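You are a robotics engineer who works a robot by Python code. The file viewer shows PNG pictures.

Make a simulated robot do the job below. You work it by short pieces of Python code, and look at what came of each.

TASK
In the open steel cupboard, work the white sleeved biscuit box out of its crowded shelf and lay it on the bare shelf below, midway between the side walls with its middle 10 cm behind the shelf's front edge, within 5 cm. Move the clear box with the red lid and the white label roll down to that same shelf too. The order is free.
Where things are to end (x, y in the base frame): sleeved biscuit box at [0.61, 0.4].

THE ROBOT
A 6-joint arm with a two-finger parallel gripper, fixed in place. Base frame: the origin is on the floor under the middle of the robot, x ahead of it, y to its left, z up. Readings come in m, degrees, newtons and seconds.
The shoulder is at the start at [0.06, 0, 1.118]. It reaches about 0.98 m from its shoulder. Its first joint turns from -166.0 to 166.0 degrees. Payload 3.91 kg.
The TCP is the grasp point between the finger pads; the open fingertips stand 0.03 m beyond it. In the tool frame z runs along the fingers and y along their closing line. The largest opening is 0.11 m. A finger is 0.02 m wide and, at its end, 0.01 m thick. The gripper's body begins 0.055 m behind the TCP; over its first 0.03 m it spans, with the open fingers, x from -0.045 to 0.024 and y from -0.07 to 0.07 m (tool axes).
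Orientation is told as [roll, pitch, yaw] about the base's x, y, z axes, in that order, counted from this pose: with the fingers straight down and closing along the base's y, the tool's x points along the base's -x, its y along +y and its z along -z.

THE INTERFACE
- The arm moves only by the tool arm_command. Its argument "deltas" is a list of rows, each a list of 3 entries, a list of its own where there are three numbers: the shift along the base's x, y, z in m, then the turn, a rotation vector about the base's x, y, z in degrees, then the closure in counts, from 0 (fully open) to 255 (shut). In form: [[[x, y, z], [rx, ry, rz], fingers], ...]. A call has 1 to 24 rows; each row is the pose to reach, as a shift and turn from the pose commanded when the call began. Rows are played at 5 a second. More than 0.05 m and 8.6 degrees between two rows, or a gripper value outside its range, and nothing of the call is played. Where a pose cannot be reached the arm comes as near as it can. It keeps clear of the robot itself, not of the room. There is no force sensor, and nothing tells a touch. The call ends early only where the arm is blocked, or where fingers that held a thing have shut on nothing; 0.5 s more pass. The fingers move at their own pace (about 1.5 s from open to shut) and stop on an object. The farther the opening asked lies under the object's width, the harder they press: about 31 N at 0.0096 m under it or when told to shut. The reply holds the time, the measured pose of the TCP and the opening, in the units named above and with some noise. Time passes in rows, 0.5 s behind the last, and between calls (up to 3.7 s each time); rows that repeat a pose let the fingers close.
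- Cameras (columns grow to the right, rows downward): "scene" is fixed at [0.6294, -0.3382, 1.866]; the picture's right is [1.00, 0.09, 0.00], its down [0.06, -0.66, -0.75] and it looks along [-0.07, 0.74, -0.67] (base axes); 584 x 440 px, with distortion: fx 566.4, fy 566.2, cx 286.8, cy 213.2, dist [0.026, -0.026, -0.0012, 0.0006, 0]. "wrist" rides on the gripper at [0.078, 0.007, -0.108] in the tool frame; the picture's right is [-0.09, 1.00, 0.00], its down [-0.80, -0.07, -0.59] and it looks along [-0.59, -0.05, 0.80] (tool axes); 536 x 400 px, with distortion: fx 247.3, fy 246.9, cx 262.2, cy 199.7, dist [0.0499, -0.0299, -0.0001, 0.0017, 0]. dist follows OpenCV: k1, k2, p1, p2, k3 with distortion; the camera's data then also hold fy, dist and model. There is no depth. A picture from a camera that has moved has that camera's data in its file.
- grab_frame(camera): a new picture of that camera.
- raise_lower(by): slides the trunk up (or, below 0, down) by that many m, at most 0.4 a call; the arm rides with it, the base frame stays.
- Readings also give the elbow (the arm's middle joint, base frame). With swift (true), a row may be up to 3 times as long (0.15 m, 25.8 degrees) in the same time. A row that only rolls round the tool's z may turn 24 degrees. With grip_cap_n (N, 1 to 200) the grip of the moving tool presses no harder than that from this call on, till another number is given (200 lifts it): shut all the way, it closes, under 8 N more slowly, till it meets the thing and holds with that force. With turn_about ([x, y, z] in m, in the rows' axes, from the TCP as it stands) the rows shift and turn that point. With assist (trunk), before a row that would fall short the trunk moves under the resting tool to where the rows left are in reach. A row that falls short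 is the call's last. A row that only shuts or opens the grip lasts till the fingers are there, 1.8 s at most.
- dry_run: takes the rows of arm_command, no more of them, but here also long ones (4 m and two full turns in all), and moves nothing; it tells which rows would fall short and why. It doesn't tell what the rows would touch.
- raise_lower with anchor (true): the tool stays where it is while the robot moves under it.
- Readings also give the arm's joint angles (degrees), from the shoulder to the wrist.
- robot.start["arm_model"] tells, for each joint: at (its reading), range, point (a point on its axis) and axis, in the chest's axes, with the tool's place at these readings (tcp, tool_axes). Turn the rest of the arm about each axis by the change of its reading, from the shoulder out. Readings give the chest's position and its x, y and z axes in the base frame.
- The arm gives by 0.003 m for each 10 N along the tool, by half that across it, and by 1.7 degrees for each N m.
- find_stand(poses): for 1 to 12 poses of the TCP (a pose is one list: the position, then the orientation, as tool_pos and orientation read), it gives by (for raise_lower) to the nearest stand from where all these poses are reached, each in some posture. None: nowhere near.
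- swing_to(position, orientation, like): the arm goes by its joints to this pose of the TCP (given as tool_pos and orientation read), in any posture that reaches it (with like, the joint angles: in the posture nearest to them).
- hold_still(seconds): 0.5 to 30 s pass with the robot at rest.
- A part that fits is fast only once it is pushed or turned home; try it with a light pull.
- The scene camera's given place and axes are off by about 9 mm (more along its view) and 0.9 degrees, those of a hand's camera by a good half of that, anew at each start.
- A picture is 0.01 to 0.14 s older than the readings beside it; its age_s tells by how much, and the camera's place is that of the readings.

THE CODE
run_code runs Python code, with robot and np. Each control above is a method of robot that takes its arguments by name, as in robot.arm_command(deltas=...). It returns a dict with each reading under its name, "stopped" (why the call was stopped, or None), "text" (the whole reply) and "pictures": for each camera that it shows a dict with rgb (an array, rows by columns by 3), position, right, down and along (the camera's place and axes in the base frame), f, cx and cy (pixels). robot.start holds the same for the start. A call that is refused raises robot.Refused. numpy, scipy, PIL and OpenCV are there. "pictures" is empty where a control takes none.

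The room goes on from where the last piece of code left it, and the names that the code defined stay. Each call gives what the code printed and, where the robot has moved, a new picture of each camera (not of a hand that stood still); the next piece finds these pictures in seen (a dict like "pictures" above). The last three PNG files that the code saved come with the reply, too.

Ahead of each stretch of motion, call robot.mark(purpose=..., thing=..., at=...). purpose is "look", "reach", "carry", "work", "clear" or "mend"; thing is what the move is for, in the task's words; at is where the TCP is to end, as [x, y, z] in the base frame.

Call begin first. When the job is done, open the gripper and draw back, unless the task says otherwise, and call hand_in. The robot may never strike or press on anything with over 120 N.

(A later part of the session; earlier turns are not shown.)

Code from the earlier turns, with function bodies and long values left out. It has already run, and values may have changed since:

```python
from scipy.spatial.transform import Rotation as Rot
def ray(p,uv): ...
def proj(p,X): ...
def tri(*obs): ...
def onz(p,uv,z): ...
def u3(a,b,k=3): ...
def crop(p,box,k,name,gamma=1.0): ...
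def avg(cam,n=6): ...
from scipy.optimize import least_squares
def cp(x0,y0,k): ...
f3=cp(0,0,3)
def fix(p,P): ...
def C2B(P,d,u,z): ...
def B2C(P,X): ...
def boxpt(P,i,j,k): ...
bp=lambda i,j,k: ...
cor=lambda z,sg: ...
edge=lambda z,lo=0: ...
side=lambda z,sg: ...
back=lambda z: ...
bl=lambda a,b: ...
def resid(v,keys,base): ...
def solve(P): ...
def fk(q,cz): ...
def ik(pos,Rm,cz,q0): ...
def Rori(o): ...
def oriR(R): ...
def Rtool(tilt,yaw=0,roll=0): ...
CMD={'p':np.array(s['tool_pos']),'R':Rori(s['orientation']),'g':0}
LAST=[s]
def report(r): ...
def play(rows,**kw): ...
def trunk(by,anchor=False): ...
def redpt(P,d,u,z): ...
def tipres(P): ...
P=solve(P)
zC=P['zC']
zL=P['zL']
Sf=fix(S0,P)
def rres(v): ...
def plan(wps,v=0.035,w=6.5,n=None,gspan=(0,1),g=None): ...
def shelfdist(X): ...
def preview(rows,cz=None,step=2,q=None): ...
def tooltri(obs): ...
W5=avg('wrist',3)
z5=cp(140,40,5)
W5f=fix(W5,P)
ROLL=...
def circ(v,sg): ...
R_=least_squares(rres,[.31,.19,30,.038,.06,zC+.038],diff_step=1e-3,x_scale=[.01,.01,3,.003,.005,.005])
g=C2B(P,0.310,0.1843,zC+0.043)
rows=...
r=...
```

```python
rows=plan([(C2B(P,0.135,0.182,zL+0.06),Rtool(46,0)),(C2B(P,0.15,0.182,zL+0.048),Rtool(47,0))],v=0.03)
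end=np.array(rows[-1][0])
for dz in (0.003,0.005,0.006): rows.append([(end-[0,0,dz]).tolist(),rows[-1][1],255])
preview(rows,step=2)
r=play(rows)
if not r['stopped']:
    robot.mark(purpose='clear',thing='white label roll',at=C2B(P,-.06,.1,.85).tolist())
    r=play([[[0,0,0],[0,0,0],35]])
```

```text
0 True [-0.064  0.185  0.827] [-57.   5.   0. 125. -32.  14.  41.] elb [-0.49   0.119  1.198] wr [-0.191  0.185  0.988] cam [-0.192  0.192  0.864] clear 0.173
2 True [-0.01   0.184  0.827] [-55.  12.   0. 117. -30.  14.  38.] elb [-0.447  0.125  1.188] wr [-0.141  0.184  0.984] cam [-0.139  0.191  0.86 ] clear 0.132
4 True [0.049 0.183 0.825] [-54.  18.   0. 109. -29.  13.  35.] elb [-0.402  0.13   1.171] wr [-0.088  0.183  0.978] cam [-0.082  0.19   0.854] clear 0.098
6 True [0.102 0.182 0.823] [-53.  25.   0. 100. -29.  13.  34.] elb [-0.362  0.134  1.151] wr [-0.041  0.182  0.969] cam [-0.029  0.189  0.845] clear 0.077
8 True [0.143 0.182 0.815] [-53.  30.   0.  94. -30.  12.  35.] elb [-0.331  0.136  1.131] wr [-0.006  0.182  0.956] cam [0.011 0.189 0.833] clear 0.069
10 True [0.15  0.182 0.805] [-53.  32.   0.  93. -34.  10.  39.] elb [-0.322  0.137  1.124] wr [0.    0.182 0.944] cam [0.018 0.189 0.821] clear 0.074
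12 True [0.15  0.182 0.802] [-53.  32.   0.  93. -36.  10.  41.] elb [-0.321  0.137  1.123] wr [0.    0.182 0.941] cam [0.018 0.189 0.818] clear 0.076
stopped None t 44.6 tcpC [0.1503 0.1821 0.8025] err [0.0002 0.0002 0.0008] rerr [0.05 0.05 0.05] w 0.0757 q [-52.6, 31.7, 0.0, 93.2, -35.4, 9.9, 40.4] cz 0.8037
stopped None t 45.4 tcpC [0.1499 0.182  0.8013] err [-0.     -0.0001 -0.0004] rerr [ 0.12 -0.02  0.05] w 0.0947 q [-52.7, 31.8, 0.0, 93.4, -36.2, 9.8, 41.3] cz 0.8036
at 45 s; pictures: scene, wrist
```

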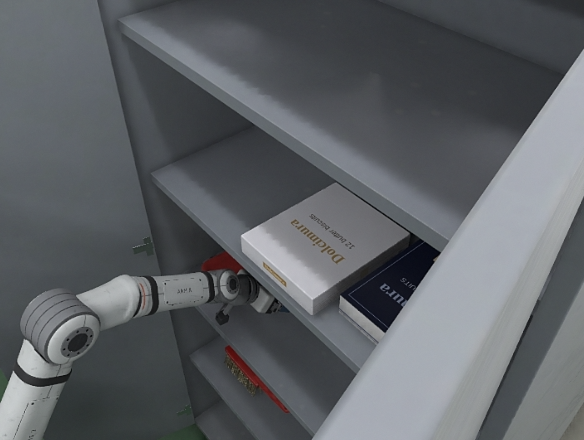

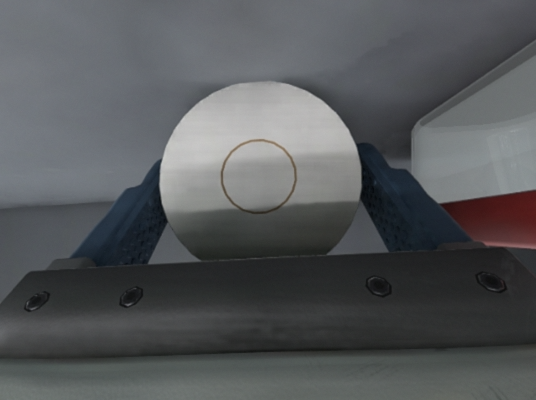

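```python
save=dict(CMD)
def sim(wps,cz,q,step=2,**kw):
    rows=plan(wps,**kw);q=preview(rows,cz=cz,q=q,step=step);CMD['p'],CMD['R']=wps[-1];print('--');return q
try:
    q=LAST[0]['joint angles'];cz=0.8036;U=-0.0015
    q=sim([(C2B(P,0.07,0.182,zL+0.06),Rtool(42)),(C2B(P,-0.065,0.12,0.88),Rtool(40)),(C2B(P,-0.07,0.05,0.955),Rtool(42))],cz,q)
    cz+=.24;CMD['p']=CMD['p']+[0,0,.24]
    q=sim([(C2B(P,0.10,U,zC+0.087),Rtool(45)),(C2B(P,0.255,U,zC+0.085),Rtool(44)),(C2B(P,0.272,U,zC+0.052),Rtool(41))],cz,q)
    q=sim([(C2B(P,0.178,U,zC+0.052),Rtool(41))],cz,q)
    q=sim([(C2B(P,0.165,U,zC+0.09),Rtool(44)),(C2B(P,0.02,-0.03,zC+0.118),Rtool(68,0,40)),(C2B(P,-0.125,U,zC+0.131),Rtool(90,0,90))],cz,q,step=1)
    cz-=.11;CMD['p']=CMD['p']-[0,0,.11]
    q=sim([(C2B(P,-0.045,U,zC+0.021),Rtool(90,0,90))],cz,q)
    q=sim([(C2B(P,-0.06,U,zC+0.036),Rtool(90,0,90)),(C2B(P,-0.24,U-.01,zC+0.045),Rtool(90,0,90))],cz,q)
    cz-=.345;CMD['p']=CMD['p']-[0,0,.345];print(cz)
    q=sim([(C2B(P,-0.05,U,zL+0.036),Rtool(90,0,90)),(C2B(P,-0.04,U,zL+0.021),Rtool(90,0,90))],cz,q)
finally:
    CMD.update(save)
```

```text
0 True [0.138 0.182 0.804] [-53.  30.   0.  95. -34.  10.  39.] elb [-0.329  0.137  1.13 ] wr [-0.009  0.182  0.946] cam [0.006 0.189 0.822] clear 0.077
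2 True [0.082 0.182 0.816] [-54.  23.   0. 103. -28.  13.  33.] elb [-0.373  0.133  1.157] wr [-0.056  0.182  0.968] cam [-0.048  0.189  0.843] clear 0.087
4 True [0.012 0.171 0.837] [-53.  13.   0. 114. -25.  13.  31.] elb [-0.437  0.123  1.185] wr [-0.123  0.171  0.991] cam [-0.118  0.178  0.867] clear 0.113
6 True [-0.052  0.139  0.863] [-50.   2.   0. 123. -13.  15.  17.] elb [-0.507  0.109  1.202] wr [-0.184  0.139  1.02 ] cam [-0.181  0.146  0.896] clear 0.155
8 True [-0.068  0.101  0.9  ] [-44.  -2.   0. 122.   1.  20.  -1.] elb [-0.541  0.103  1.205] wr [-0.2    0.101  1.057] cam [-0.197  0.108  0.932] clear 0.162
10 True [-0.07   0.059  0.945] [-38.  -5.   0. 118.  11.  26. -15.] elb [-0.559  0.103  1.206] wr [-0.206  0.059  1.098] cam [-0.2    0.066  0.974] clear 0.166
11 True [-0.07   0.05   0.955] [-36.  -5.   0. 117.  12.  28. -17.] elb [-0.562  0.104  1.206] wr [-0.207  0.05   1.107] cam [-0.2    0.057  0.983] clear 0.167
--
0 True [-0.06   0.045  1.195] [-36.  -4.   0. 115.  13.  27. -19.] elb [-0.552  0.102  1.445] wr [-0.198  0.045  1.346] cam [-0.19   0.052  1.222] clear 0.174
2 True [-0.007  0.022  1.194] [-34.   4.   0. 108.  17.  27. -24.] elb [-0.5    0.091  1.441] wr [-0.148  0.022  1.343] cam [-0.138  0.029  1.219] clear 0.132
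4 True [0.058 0.003 1.194] [-33.  13.   0.  97.  18.  28. -25.] elb [-0.44   0.078  1.426] wr [-0.086  0.003  1.339] cam [-0.073  0.01   1.216] clear 0.085
6 True [ 0.125 -0.001  1.193] [-34.  22.   0.  83.  15.  31. -21.] elb [-0.38   0.068  1.4  ] wr [-0.02  -0.001  1.338] cam [-0.007  0.006  1.214] clear 0.053
8 True [ 0.2   -0.001  1.193] [-35.  34.   0.  64.  11.  38. -16.] elb [-0.31   0.061  1.354] wr [ 0.056 -0.001  1.338] cam [0.069 0.006 1.215] clear 0.042
10 True [ 0.257 -0.002  1.191] [-36.  46.   0.  42.   8.  48. -12.] elb [-0.25   0.055  1.292] wr [ 0.115 -0.001  1.338] cam [0.126 0.005 1.215] clear 0.051
12 True [ 0.272 -0.002  1.158] [-36.  52.   0.  35.   7.  52. -11.] elb [-0.226  0.053  1.259] wr [ 0.137 -0.001  1.313] cam [0.142 0.005 1.189] clear 0.076
--
0 True [ 0.262 -0.002  1.158] [-36.  49.   0.  41.   8.  49. -11.] elb [-0.239  0.054  1.278] wr [ 0.127 -0.001  1.313] cam [0.132 0.005 1.189] clear 0.075
2 True [ 0.209 -0.002  1.158] [-35.  38.   0.  62.  10.  40. -14.] elb [-0.291  0.059  1.337] wr [ 0.075 -0.001  1.313] cam [0.08  0.005 1.189] clear 0.062
4 True [ 0.178 -0.001  1.158] [-35.  32.   0.  71.  11.  37. -16.] elb [-0.32   0.062  1.362] wr [ 0.043 -0.001  1.313] cam [0.048 0.006 1.189] clear 0.063
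--
0 True [ 0.175 -0.002  1.172] [-35.  31.   0.  71.  11.  37. -16.] elb [-0.326  0.062  1.366] wr [ 0.038 -0.001  1.324] cam [0.045 0.005 1.2  ] clear 0.054
1 True [ 0.167 -0.002  1.194] [-35.  29.   0.  72.  12.  37. -17.] elb [-0.339  0.064  1.375] wr [ 0.026 -0.001  1.343] cam [0.036 0.005 1.219] clear 0.040
2 True [ 0.153 -0.003  1.203] [-34.  26.   0.  77.  15.  32. -19.] elb [-0.359  0.065  1.388] wr [ 0.004 -0.003  1.344] cam [0.021 0.006 1.221] clear 0.042
3 True [ 0.135 -0.006  1.209] [-33.  22.   0.  83.  20.  27. -21.] elb [-0.381  0.067  1.401] wr [-0.022 -0.007  1.341] cam [0.002 0.006 1.22 ] clear 0.051
4 True [ 0.114 -0.011  1.213] [-32.  18.   0.  89.  29.  22. -25.] elb [-0.405  0.068  1.412] wr [-0.05  -0.013  1.336] cam [-0.018  0.008  1.217] clear 0.066
5 True [ 0.093 -0.017  1.217] [-31.  15.   0.  96.  43.  18. -33.] elb [-0.428  0.07   1.421] wr [-0.079 -0.019  1.328] cam [-0.038  0.011  1.215] clear 0.088
6 True [ 0.07  -0.023  1.219] [-29.  11.   0. 101.  62.  16. -45.] elb [-0.451  0.072  1.429] wr [-0.108 -0.024  1.32 ] cam [-0.057  0.015  1.213] clear 0.114
7 True [ 0.049 -0.027  1.221] [-28.   8.   0. 107.  83.  15. -59.] elb [-0.471  0.076  1.434] wr [-0.135 -0.027  1.312] cam [-0.076  0.019  1.212] clear 0.139
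8 True [ 0.028 -0.03   1.224] [-26.   6.   0. 111.  99.  17. -69.] elb [-0.489  0.08   1.438] wr [-0.16  -0.029  1.304] cam [-0.094  0.023  1.213] clear 0.163
9 True [ 0.01  -0.03   1.226] [-25.   3.   0. 115. 110.  19. -75.] elb [-0.506  0.084  1.441] wr [-0.182 -0.03   1.298] cam [-0.11   0.028  1.215] clear 0.185
10 True [-0.008 -0.029  1.228] [-24.   1.   0. 119. 118.  22. -77.] elb [-0.521  0.088  1.443] wr [-0.203 -0.03   1.291] cam [-0.126  0.033  1.217] clear 0.206
11 True [-0.026 -0.028  1.23 ] [-23.  -1.   0. 123. 124.  25. -78.] elb [-0.536  0.093  1.445] wr [-0.224 -0.029  1.284] cam [-0.141  0.039  1.22 ] clear 0.226
12 True [-0.043 -0.026  1.232] [-22.  -4.   0. 126. 128.  29. -77.] elb [-0.55   0.099  1.445] wr [-0.243 -0.027  1.277] cam [-0.157  0.045  1.224] clear 0.247
13 True [-0.061 -0.023  1.233] [-22.  -6.   0. 130. 132.  32. -76.] elb [-0.564  0.104  1.446] wr [-0.262 -0.024  1.27 ] cam [-0.172  0.051  1.228] clear 0.267
14 True [-0.077 -0.019  1.235] [-21.  -8.   0. 133. 136.  35. -73.] elb [-0.577  0.11   1.445] wr [-0.28  -0.02   1.262] cam [-0.187  0.057  1.232] clear 0.281
15 True [-0.094 -0.014  1.236] [-21. -10.   0. 136. 139.  39. -70.] elb [-0.589  0.116  1.444] wr [-0.298 -0.015  1.254] cam [-0.202  0.063  1.236] clear 0.292
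16 True [-0.109 -0.008  1.237] [-20. -12.   0. 139. 142.  42. -67.] elb [-0.602  0.122  1.443] wr [-0.314 -0.009  1.246] cam [-0.218  0.07   1.24 ] clear 0.304
17 True [-0.12  -0.004  1.237] [-20. -13.   0. 142. 143.  44. -64.] elb [-0.609  0.125  1.442] wr [-0.325 -0.004  1.24 ] cam [-0.228  0.074  1.243] clear 0.311
18 True [-0.125 -0.001  1.237] [-20. -13.   0. 143. 144.  45. -63.] elb [-0.613  0.127  1.442] wr [-0.33  -0.001  1.237] cam [-0.233  0.077  1.244] clear 0.315
--
0 True [-0.116 -0.001  1.127] [-21. -12.   0. 142. 146.  45. -64.] elb [-0.605  0.122  1.333] wr [-0.321 -0.001  1.127] cam [-0.224  0.077  1.134] clear 0.282
2 True [-0.072 -0.001  1.127] [-25.  -6.   0. 136. 150.  44. -68.] elb [-0.566  0.105  1.336] wr [-0.277 -0.001  1.127] cam [-0.18   0.077  1.134] clear 0.237
4 True [-0.045 -0.001  1.127] [-26.  -2.   0. 132. 152.  43. -69.] elb [-0.542  0.097  1.335] wr [-0.25  -0.001  1.127] cam [-0.153  0.077  1.134] clear 0.211
--
0 True [-0.053 -0.002  1.137] [-26.  -4.   0. 132. 151.  42. -67.] elb [-0.555  0.101  1.335] wr [-0.258 -0.001  1.137] cam [-0.161  0.076  1.144] clear 0.219
2 True [-0.098 -0.002  1.147] [-23. -11.   0. 137. 145.  41. -62.] elb [-0.601  0.12   1.333] wr [-0.303 -0.002  1.147] cam [-0.206  0.076  1.154] clear 0.266
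4 True [-0.163 -0.006  1.151] [-15. -21.   0. 144. 134.  43. -53.] elb [-0.656  0.156  1.321] wr [-0.368 -0.006  1.151] cam [-0.271  0.072  1.158] clear 0.330
5 False [-0.2   -0.008  1.151] [ -9. -26.   0. 147. 126.  46. -46.] elb [-0.679  0.187  1.309] wr [-0.405 -0.008  1.151] cam [-0.308  0.07   1.158] clear 0.367
6 False [-0.226 -0.01   1.151] [ -4. -30.   0. 149. 119.  49. -40.] elb [-0.689  0.214  1.299] wr [-0.431 -0.01   1.151] cam [-0.334  0.068  1.158] clear 0.393
7 False [-0.24  -0.011  1.151] [ -0. -32.   0. 150. 116.  51. -37.] elb [-0.69   0.23   1.293] wr [-0.445 -0.011  1.151] cam [-0.348  0.067  1.158] clear 0.407
--
0.5886000000000001
0 False [-0.224 -0.01   0.806] [ -4. -30.   0. 149. 120.  49. -41.] elb [-0.688  0.212  0.955] wr [-0.429 -0.01   0.806] cam [-0.332  0.068  0.813] clear 0.392
2 True [-0.154 -0.006  0.805] [-16. -20.   0. 143. 136.  43. -54.] elb [-0.649  0.15   0.978] wr [-0.359 -0.006  0.805] cam [-0.262  0.072  0.812] clear 0.322
4 True [-0.088 -0.002  0.801] [-23. -10.   0. 136. 146.  41. -63.] elb [-0.592  0.115  0.989] wr [-0.293 -0.002  0.801] cam [-0.196  0.076  0.808] clear 0.256
6 True [-0.046 -0.002  0.792] [-26.  -3.   0. 132. 151.  42. -68.] elb [-0.549  0.099  0.99 ] wr [-0.251 -0.001  0.792] cam [-0.154  0.076  0.799] clear 0.213
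7 True [-0.04  -0.001  0.781] [-26.  -2.   0. 132. 153.  43. -69.] elb [-0.537  0.095  0.99 ] wr [-0.245 -0.001  0.781] cam [-0.148  0.077  0.788] clear 0.206
--
at 45 s; pictures: none, as the robot has not moved
```

```python
rows=plan([(C2B(P,0.07,0.182,zL+0.06),Rtool(42)),(C2B(P,-0.065,0.12,0.88),Rtool(40)),(C2B(P,-0.07,0.04,0.955),Rtool(42))],v=0.035)
r=play(rows)
W7=avg('wrist',2);crop(W7,(0,0,536,270),3,'c1.png',0.8)
if not r['stopped']:
    robot.mark(purpose='reach',thing='white sleeved biscuit box',at=C2B(P,.272,U,zC+.052).tolist())
    r=trunk(0.24)
    W8=avg('wrist',3);crop(W8,(0,0,536,270),3,'c2.png',0.7)
```

```text
stopped None t 48.4 tcpC [-0.0721  0.0414  0.9544] err [-0.0025 -0.0005 -0.0006] rerr [-0.18 -0.03  0.14] w 0.0947 q [-34.6, -5.5, 0.0, 116.7, 14.3, 28.0, -20.4] cz 0.8036
stopped None t 52.0 tcpC [-0.0714  0.0417  1.1927] err [-0.0022  0.0002 -0.0023] rerr [-0.16 -0.16 -0.13] w 0.0947 q [-34.7, -5.3, 0.0, 116.7, 14.1, 27.8, -20.1] cz 1.0424
at 52 s; pictures: scene, wrist, c1.png, c2.png
```

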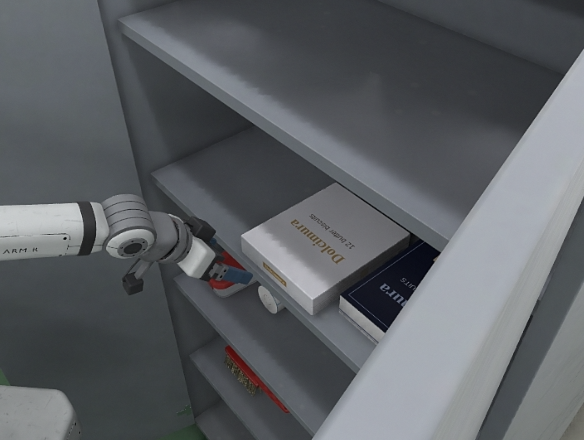

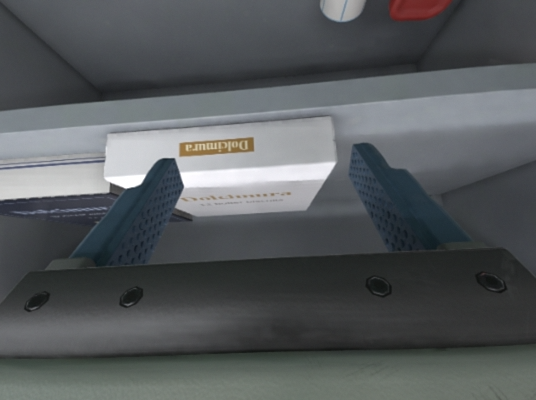

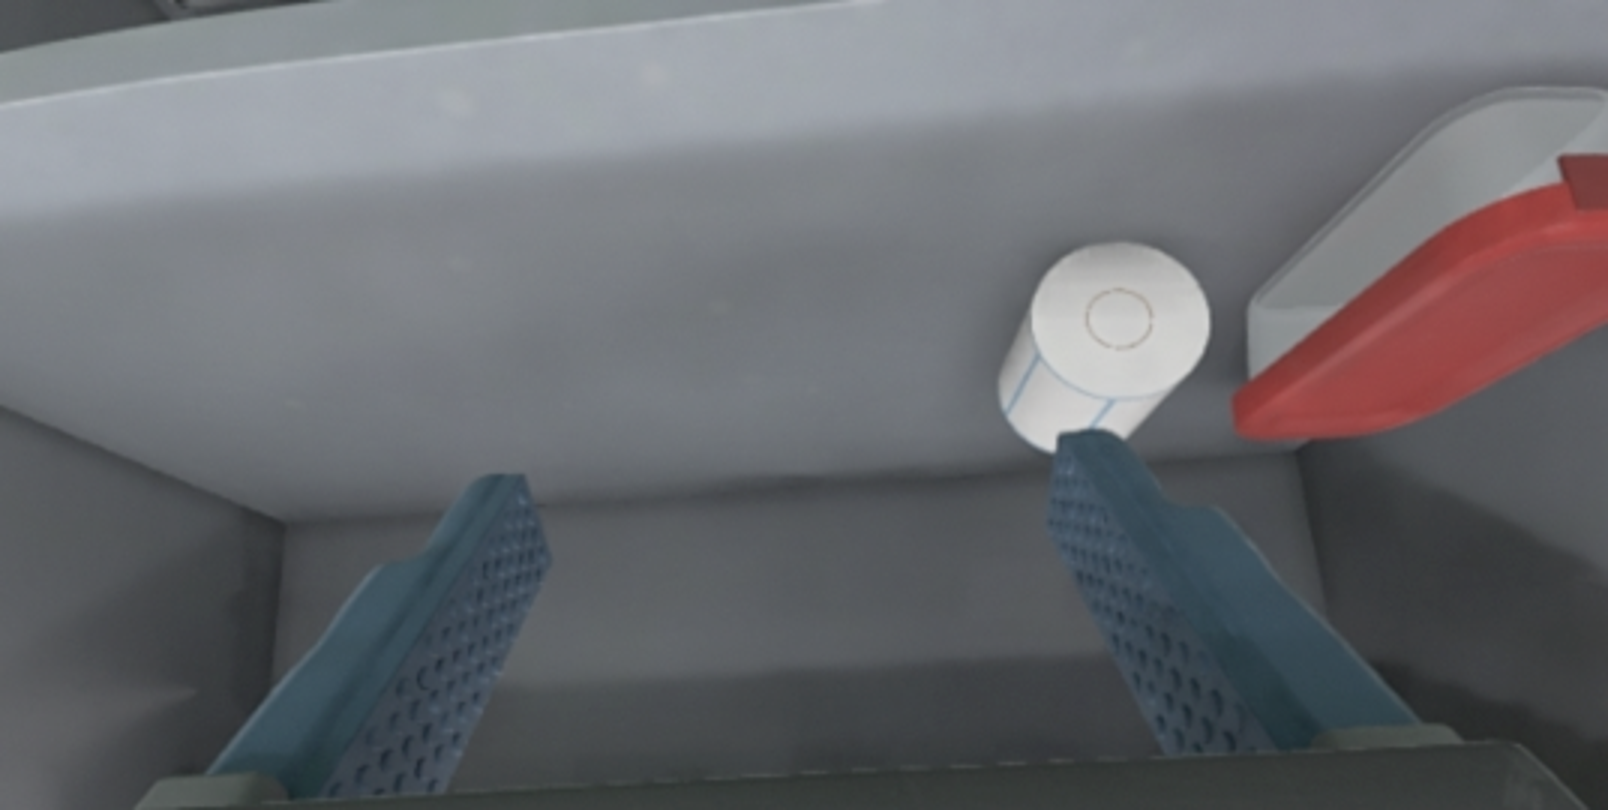

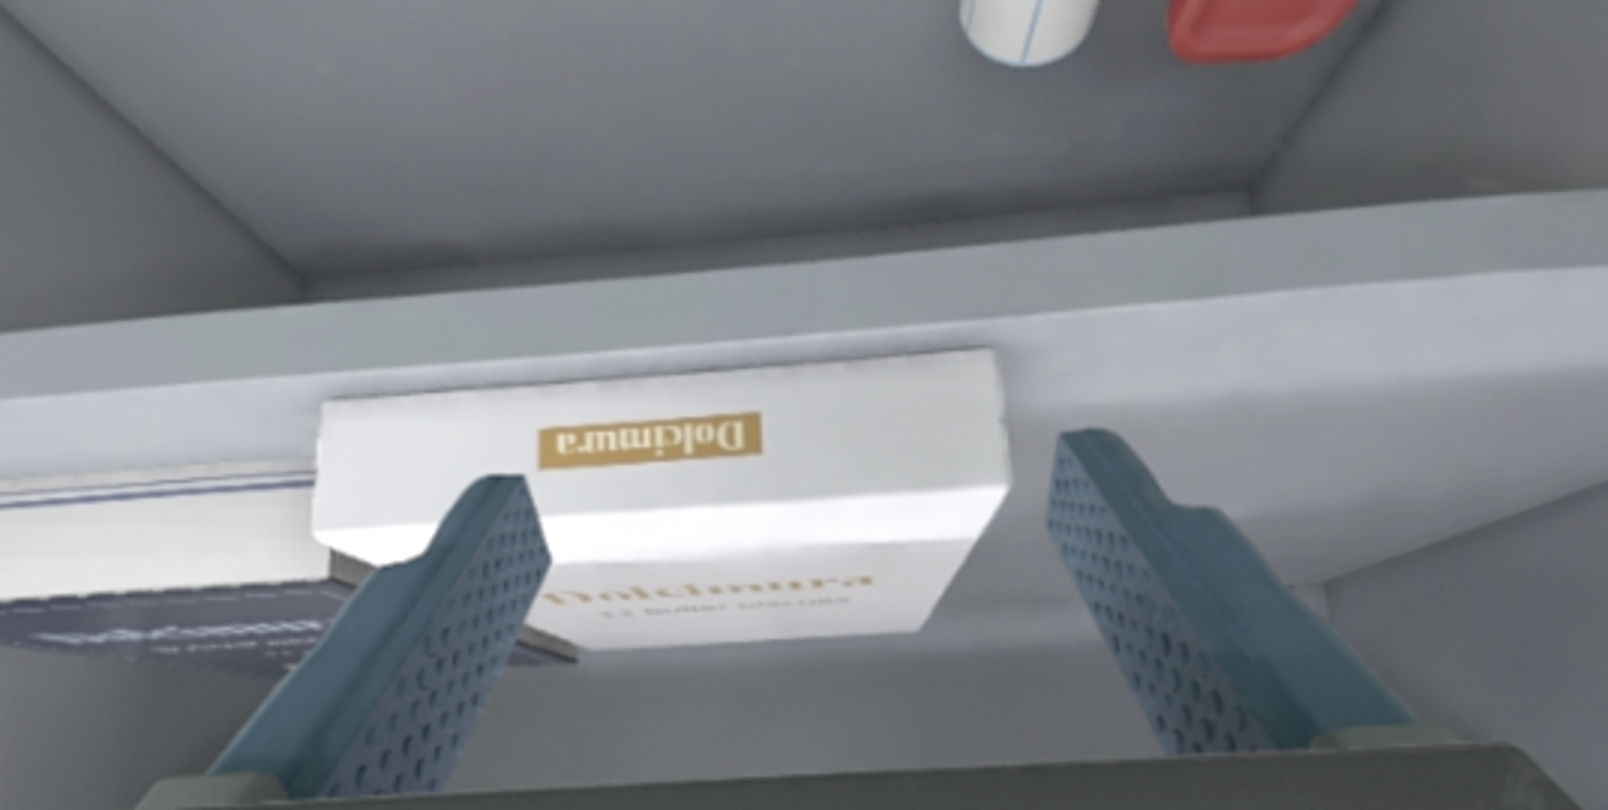

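```python
W8f=fix(W8,P)
print([B2C(P,onz(W8f,f3(*uv),zC+h*P['bh'])).round(4).tolist() for uv,h in [((992,348),0),((323,401),0),((1010,484),1),((311,532),1),((918,631),1),((580,650),1)]])
rows=plan([(C2B(P,0.10,U,zC+0.088),Rtool(44)),(C2B(P,0.255,U,zC+0.086),Rtool(43)),(C2B(P,0.274,U,zC+0.051),Rtool(40))],v=0.032);preview(rows,step=2)
dr=robot.dry_run(deltas=rows)['text'];print(dr)
if 'every row' in dr:
    r=play(rows)
    crop(avg('scene',3),(220,120,440,320),5,'c1.png',0.7)
```

```text
[[0.0167, 0.0969, 1.1064], [0.0163, -0.1029, 1.1064], [0.0154, 0.0972, 1.1485], [0.0138, -0.1017, 1.1485], [0.2694, 0.0988, 1.1485], [0.2611, -0.1089, 1.1485]]
0 True [-0.06   0.036  1.195] [-34.  -4.   0. 115.  15.  28. -21.] elb [-0.551  0.102  1.444] wr [-0.198  0.036  1.347] cam [-0.191  0.043  1.223] clear 0.174
2 True [-0.011  0.019  1.195] [-33.   3.   0. 107.  17.  28. -24.] elb [-0.503  0.091  1.44 ] wr [-0.151  0.019  1.345] cam [-0.141  0.026  1.22 ] clear 0.133
4 True [0.049 0.003 1.195] [-33.  12.   0.  97.  17.  29. -24.] elb [-0.447  0.079  1.427] wr [-0.093  0.003  1.343] cam [-0.082  0.01   1.219] clear 0.087
6 True [ 0.11  -0.001  1.194] [-34.  20.   0.  85.  15.  32. -21.] elb [-0.392  0.07   1.405] wr [-0.032 -0.001  1.342] cam [-0.021  0.005  1.218] clear 0.053
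8 True [ 0.178 -0.001  1.194] [-35.  31.   0.  69.  11.  37. -16.] elb [-0.329  0.063  1.367] wr [ 0.036 -0.001  1.342] cam [0.047 0.006 1.218] clear 0.040
10 True [ 0.24  -0.001  1.193] [-36.  43.   0.  48.   9.  46. -13.] elb [-0.267  0.057  1.311] wr [ 0.099 -0.001  1.342] cam [0.109 0.006 1.218] clear 0.045
12 True [ 0.27  -0.001  1.169] [-36.  52.   0.  33.   7.  54. -11.] elb [-0.226  0.053  1.258] wr [ 0.135 -0.001  1.324] cam [0.14  0.006 1.2  ] clear 0.065
13 True [ 0.274 -0.001  1.157] [-36.  54.   0.  31.   7.  55. -10.] elb [-0.219  0.052  1.246] wr [ 0.142 -0.001  1.314] cam [0.145 0.005 1.19 ] clear 0.075
every row is in reach
stopped None t 55.4 tcpC [ 0.2728 -0.0008  1.1554] err [-0.0014 -0.0003 -0.002 ] rerr [-0.02  0.13  0.14] w 0.0947 q [-36.3, 53.6, 0.0, 32.4, 6.7, 54.6, -10.4] cz 1.0424
at 55 s; pictures: scene, wrist, c1.png
```

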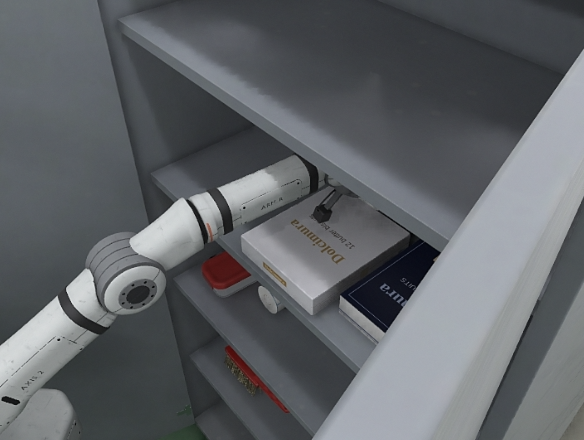

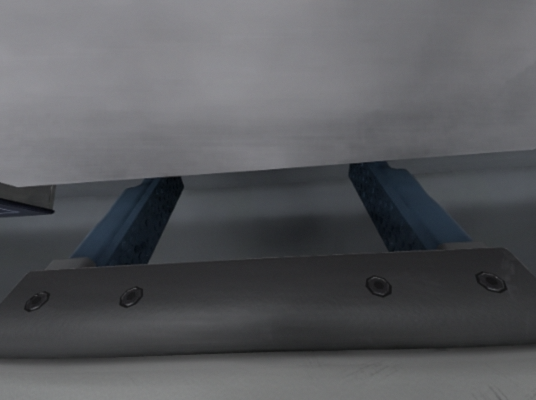

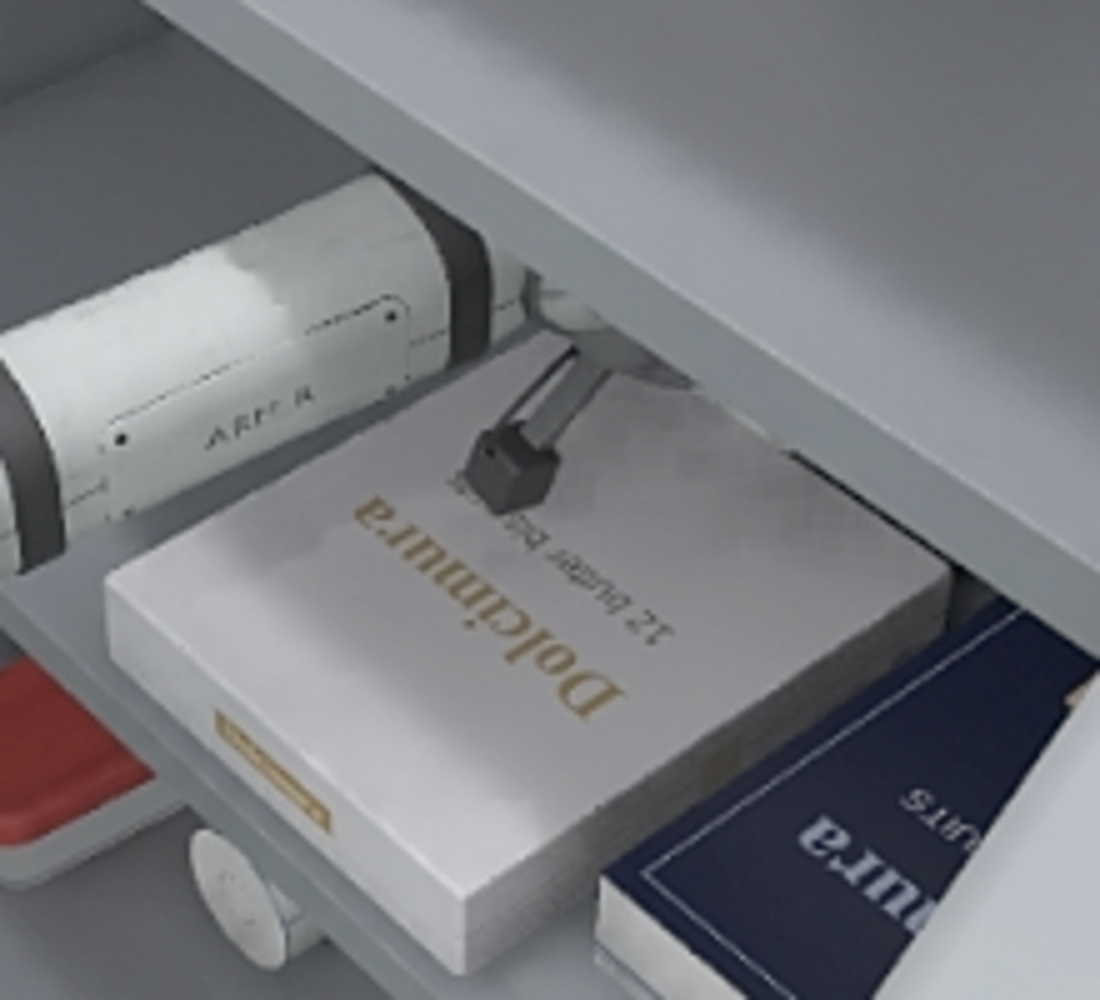

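```python
tg=C2B(P,0.176,U,zC+0.051)
robot.mark(purpose='work',thing='white sleeved biscuit box',at=tg.tolist())
r=play(plan([(tg,Rtool(40))],v=0.012))
S9=avg('scene',3);crop(S9,(190,160,410,360),6,'c1.png',0.7)
```

```text
stopped None t 57.8 tcpC [ 0.1749 -0.0016  1.1562] err [-0.0008 -0.0009 -0.0012] rerr [-0.05 -0.05  0.01] w 0.0947 q [-34.9, 32.2, 0.0, 70.9, 10.3, 37.7, -15.8] cz 1.0424
at 58 s; pictures: scene, wrist, c1.png
```

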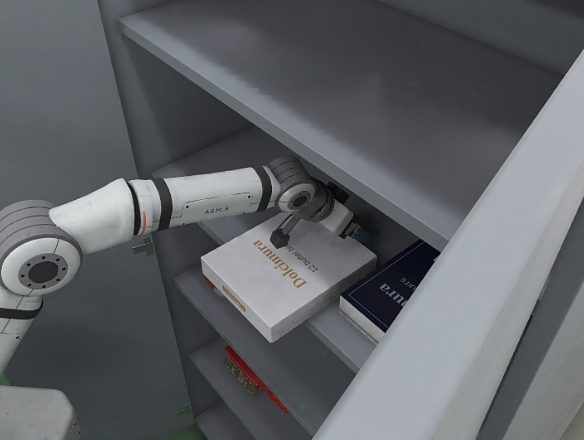

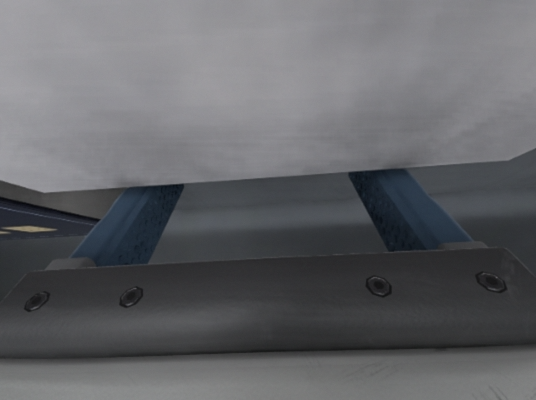

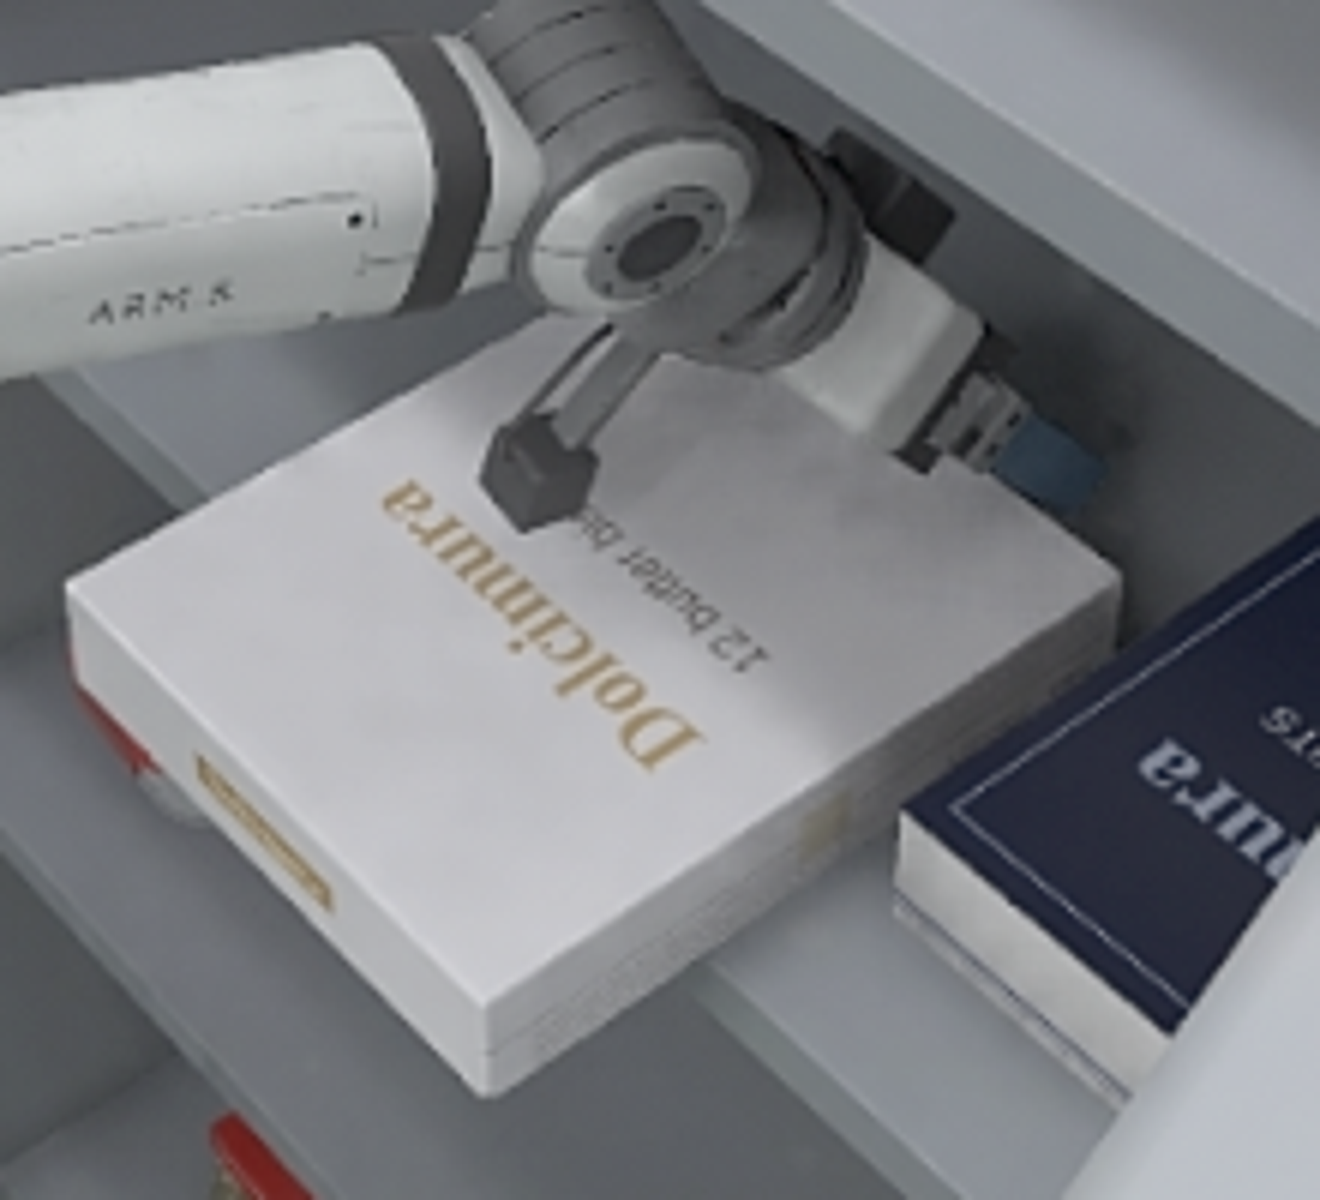

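```python
b6=cp(190,160,6)
print([B2C(P,onz(Sf,b6(*uv),zC+h*P['bh'])).round(4).tolist() for uv,h in [((64,583),1),((487,1006),1),((487,1100),0),((1123,574),1)]])
import itertools
def handpts(w):
    pts=[]
    def box(xs,ys,zs): pts.extend(itertools.product(xs,ys,zs))
    for sg in (-1,1):
        box((-.01,.01),(sg*w/2,sg*(w/2+.01)),(0.03,0.01))
        box((-.01,.01),(sg*w/2,sg*(w/2+.02)),(0.005,-.04))
    box((-.045,.024),(-.07,.07),(-.055,-.085))
    box((-.03,.03),(-.08,.08),(-.075,-.115))
    box((-.07,-.03),(-.03,.03),(-.08,-.13))
    box((.068,.108),(-.006,.023),(-.101,-.141))
    return np.array(pts)
def boxclear(rows,lo,hi):
    out=[]
    for x in rows:
        p=CMD['p']+x[0];R=Rot.from_rotvec(x[1],degrees=True).as_matrix()@CMD['R']
        c=np.array([B2C(P,y) for y in p+handpts(.11*(1-x[2]/255))@R.T])
        out.append(np.linalg.norm(np.maximum(0,np.maximum(np.array(lo)-c,c-np.array(hi))),axis=1).min())
    return np.round(out,3)
rows=plan([(C2B(P,0.172,U,zC+0.09),Rtool(42)),(C2B(P,0.02,-0.03,zC+0.122),Rtool(66,0,36)),(C2B(P,-0.122,U,zC+0.138),Rtool(90,0,90))],g=45)
preview(rows,step=2);print(boxclear(rows,[-.075,-.35,zC],[.168,.1,zC+.045]))
print(robot.dry_run(deltas=rows)['text'])
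```

```text
[[-0.076, 0.0977, 1.1485], [-0.0757, -0.1008, 1.1485], [-0.0761, -0.0996, 1.1064], [0.1637, -0.0996, 1.1485]]
0 True [ 0.175 -0.001  1.171] [-35.  32.   0.  69.  10.  39. -15.] elb [-0.323  0.062  1.363] wr [ 0.042 -0.001  1.327] cam [0.046 0.006 1.203] clear 0.051
2 True [ 0.163 -0.003  1.204] [-34.  28.   0.  72.  12.  37. -16.] elb [-0.345  0.064  1.378] wr [ 0.02  -0.003  1.351] cam [0.032 0.006 1.227] clear 0.033
4 True [ 0.12  -0.013  1.217] [-32.  19.   0.  86.  25.  26. -21.] elb [-0.398  0.066  1.407] wr [-0.041 -0.015  1.344] cam [-0.011  0.007  1.225] clear 0.054
6 True [ 0.064 -0.025  1.224] [-29.  10.   0. 102.  58.  17. -40.] elb [-0.457  0.073  1.429] wr [-0.114 -0.026  1.326] cam [-0.064  0.013  1.219] clear 0.113
8 True [ 0.017 -0.03   1.229] [-26.   4.   0. 112.  94.  17. -65.] elb [-0.501  0.083  1.439] wr [-0.171 -0.03   1.311] cam [-0.106  0.022  1.219] clear 0.168
10 True [-0.019 -0.029  1.234] [-24.  -1.   0. 120. 114.  22. -74.] elb [-0.534  0.093  1.443] wr [-0.214 -0.03   1.298] cam [-0.137  0.033  1.223] clear 0.211
12 True [-0.053 -0.025  1.239] [-22.  -5.   0. 127. 125.  28. -75.] elb [-0.562  0.104  1.444] wr [-0.253 -0.027  1.284] cam [-0.166  0.045  1.23 ] clear 0.251
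14 True [-0.083 -0.019  1.242] [-21.  -9.   0. 133. 134.  34. -71.] elb [-0.587  0.115  1.443] wr [-0.286 -0.02   1.269] cam [-0.193  0.057  1.238] clear 0.288
16 True [-0.11  -0.008  1.244] [-20. -12.   0. 139. 140.  41. -65.] elb [-0.607  0.124  1.441] wr [-0.315 -0.009  1.253] cam [-0.218  0.07   1.247] clear 0.307
18 True [-0.122 -0.001  1.244] [-21. -14.   0. 141. 144.  44. -62.] elb [-0.616  0.128  1.44 ] wr [-0.327 -0.001  1.244] cam [-0.23   0.077  1.251] clear 0.315
[0.009 0.022 0.025 0.029 0.031 0.03  0.029 0.028 0.027 0.027 0.027 0.027
 0.026 0.025 0.028 0.033 0.036 0.039 0.041]
every row is in reach
at 58 s; pictures: scene, wrist
```

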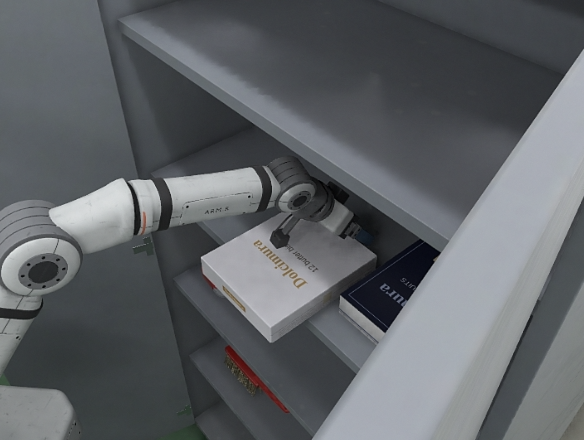

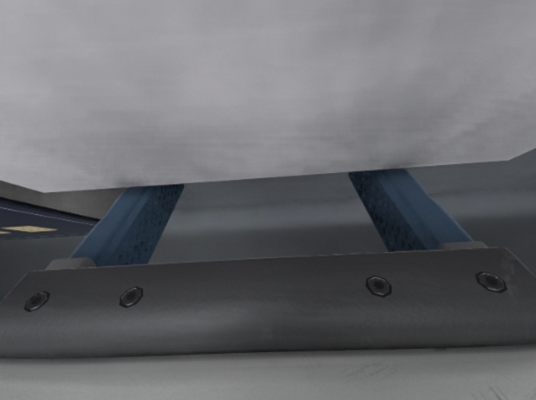

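```python
robot.mark(purpose='reach',thing='white sleeved biscuit box',at=C2B(P,-.052,U,zC+.021).tolist())
r=play(rows)
if not r['stopped'] and B2C(P,r['tool_pos'])[0]<-0.116:
    r=trunk(-0.117)
    W10=avg('wrist',3);r10=r;crop(W10,(0,0,536,400),3,'c1.png',0.8)
```

```text
stopped None t 62.0 tcpC [-0.1227 -0.0015  1.2429] err [-0.0005 -0.0005 -0.0015] rerr [-0.14 -0.14  0.07] w 0.0919 q [-20.6, -13.9, 0.0, 141.6, 143.7, 43.9, -62.2] cz 1.0424
stopped None t 63.9 tcpC [-0.1221 -0.0019  1.1275] err [ 0.0002 -0.0004  0.0001] rerr [-0.21 -0.21  0.07] w 0.0919 q [-20.5, -13.8, 0.0, 141.5, 143.5, 43.9, -62.1] cz 0.9251
at 64 s; pictures: scene, wrist, c1.png
```

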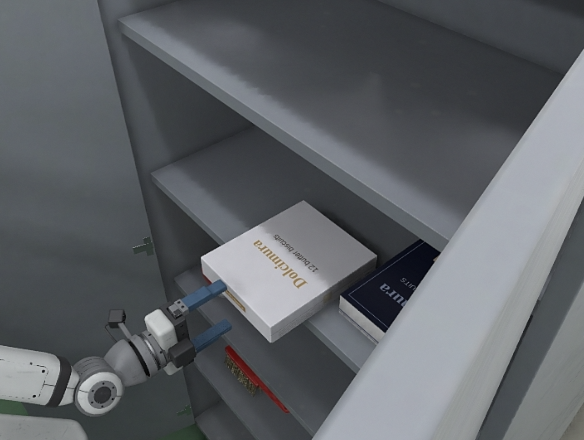

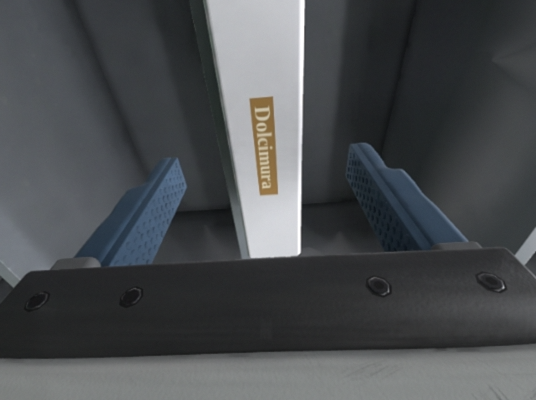

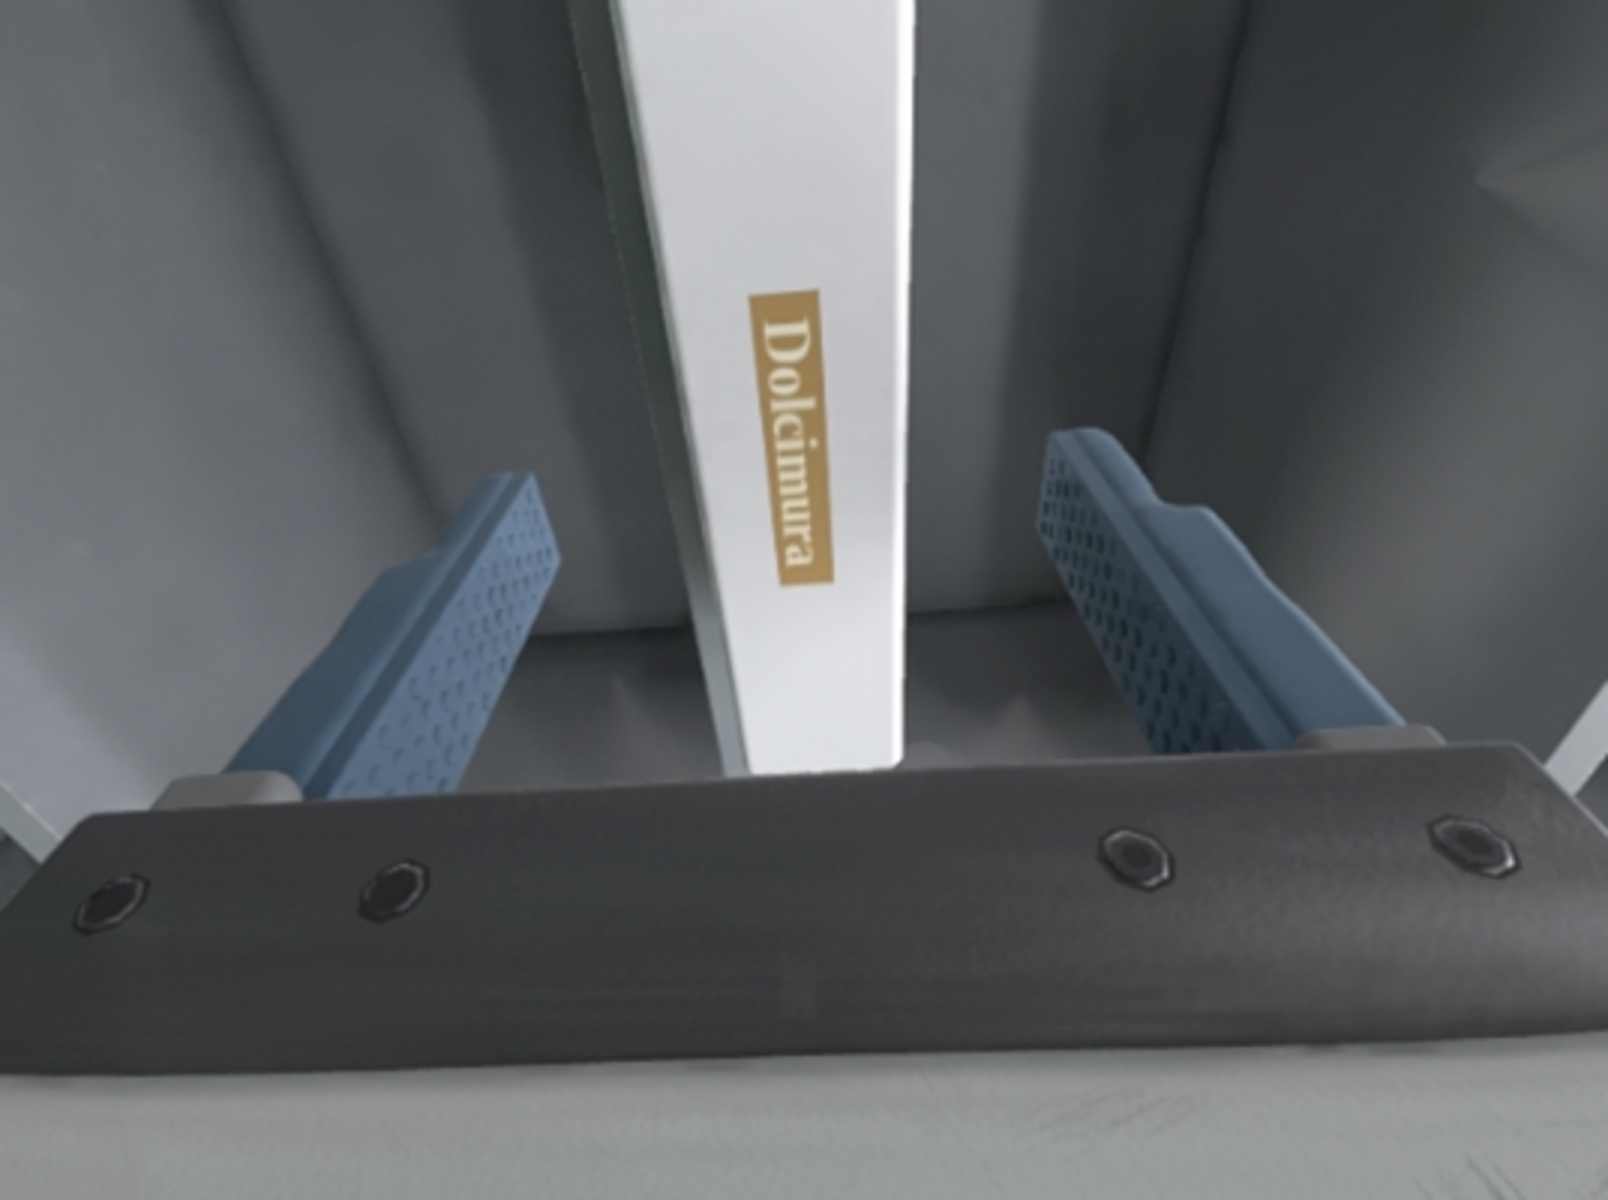

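```python
def ond(p,uv,d):
    o,v=ray(p,uv);a=B2C(P,o);b=B2C(P,o+v);return a+(b-a)*(d-a[0])/(b[0]-a[0])
W10f=fix(W10,P)
print([ond(W10f,f3(*uv),-0.076).round(4).tolist() for uv in [(690,420),(909,420),(749,296),(819,289),(780,587),(835,582)]])
RH=Rtool(90,0,90)
r=play(plan([(C2B(P,-0.050,U,zC+0.0222),RH)],v=0.02,g=70))
if not r['stopped']:
    r=play([[[0,0,0],[0,0,0],255]],grip_cap_n=22);rb=r
    Wg=avg('wrist',2);Sg=avg('scene',2)
    if 0.035<r['width']<0.048:
        robot.mark(purpose='carry',thing='white sleeved biscuit box',at=C2B(P,-.04,U,zL+.021).tolist())
        r=play(plan([(C2B(P,-0.054,U,zC+0.034),RH),(C2B(P,-0.07,U,zC+0.042),RH)],v=0.01))
        S11=avg('scene',3);crop(S11,(170,170,390,370),6,'c1.png',0.7)
```

```text
[[-0.076, 0.0064, 1.1054], [-0.076, 0.0028, 1.1494], [-0.076, 0.0289, 1.12], [-0.076, 0.0291, 1.1328], [-0.076, -0.0361, 1.1198], [-0.076, -0.0357, 1.1328]]
stopped None t 65.6 tcpC [-0.05   -0.0006  1.1271] err [-0.0007  0.0007 -0.0015] rerr [-0.28 -0.14  0.07] w 0.0794 q [-25.9, -4.0, 0.0, 132.3, 150.9, 42.0, -67.8] cz 0.9251
stopped None t 67.5 tcpC [-0.0505 -0.0015  1.1275] err [-0.0004 -0.0003 -0.0011] rerr [-0.14 -0.14  0.07] w 0.0443 q [-25.8, -4.0, 0.0, 132.3, 151.0, 42.1, -67.7] cz 0.9251
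stopped None t 69.2 tcpC [-0.07   -0.0009  1.1466] err [-0.0004  0.0004 -0.0018] rerr [-0.14  0.14  0.17] w 0.0621 q [-24.5, -8.4, 0.0, 133.1, 146.8, 39.2, -63.3] cz 0.9251
at 70 s; pictures: scene, wrist, c1.png
```

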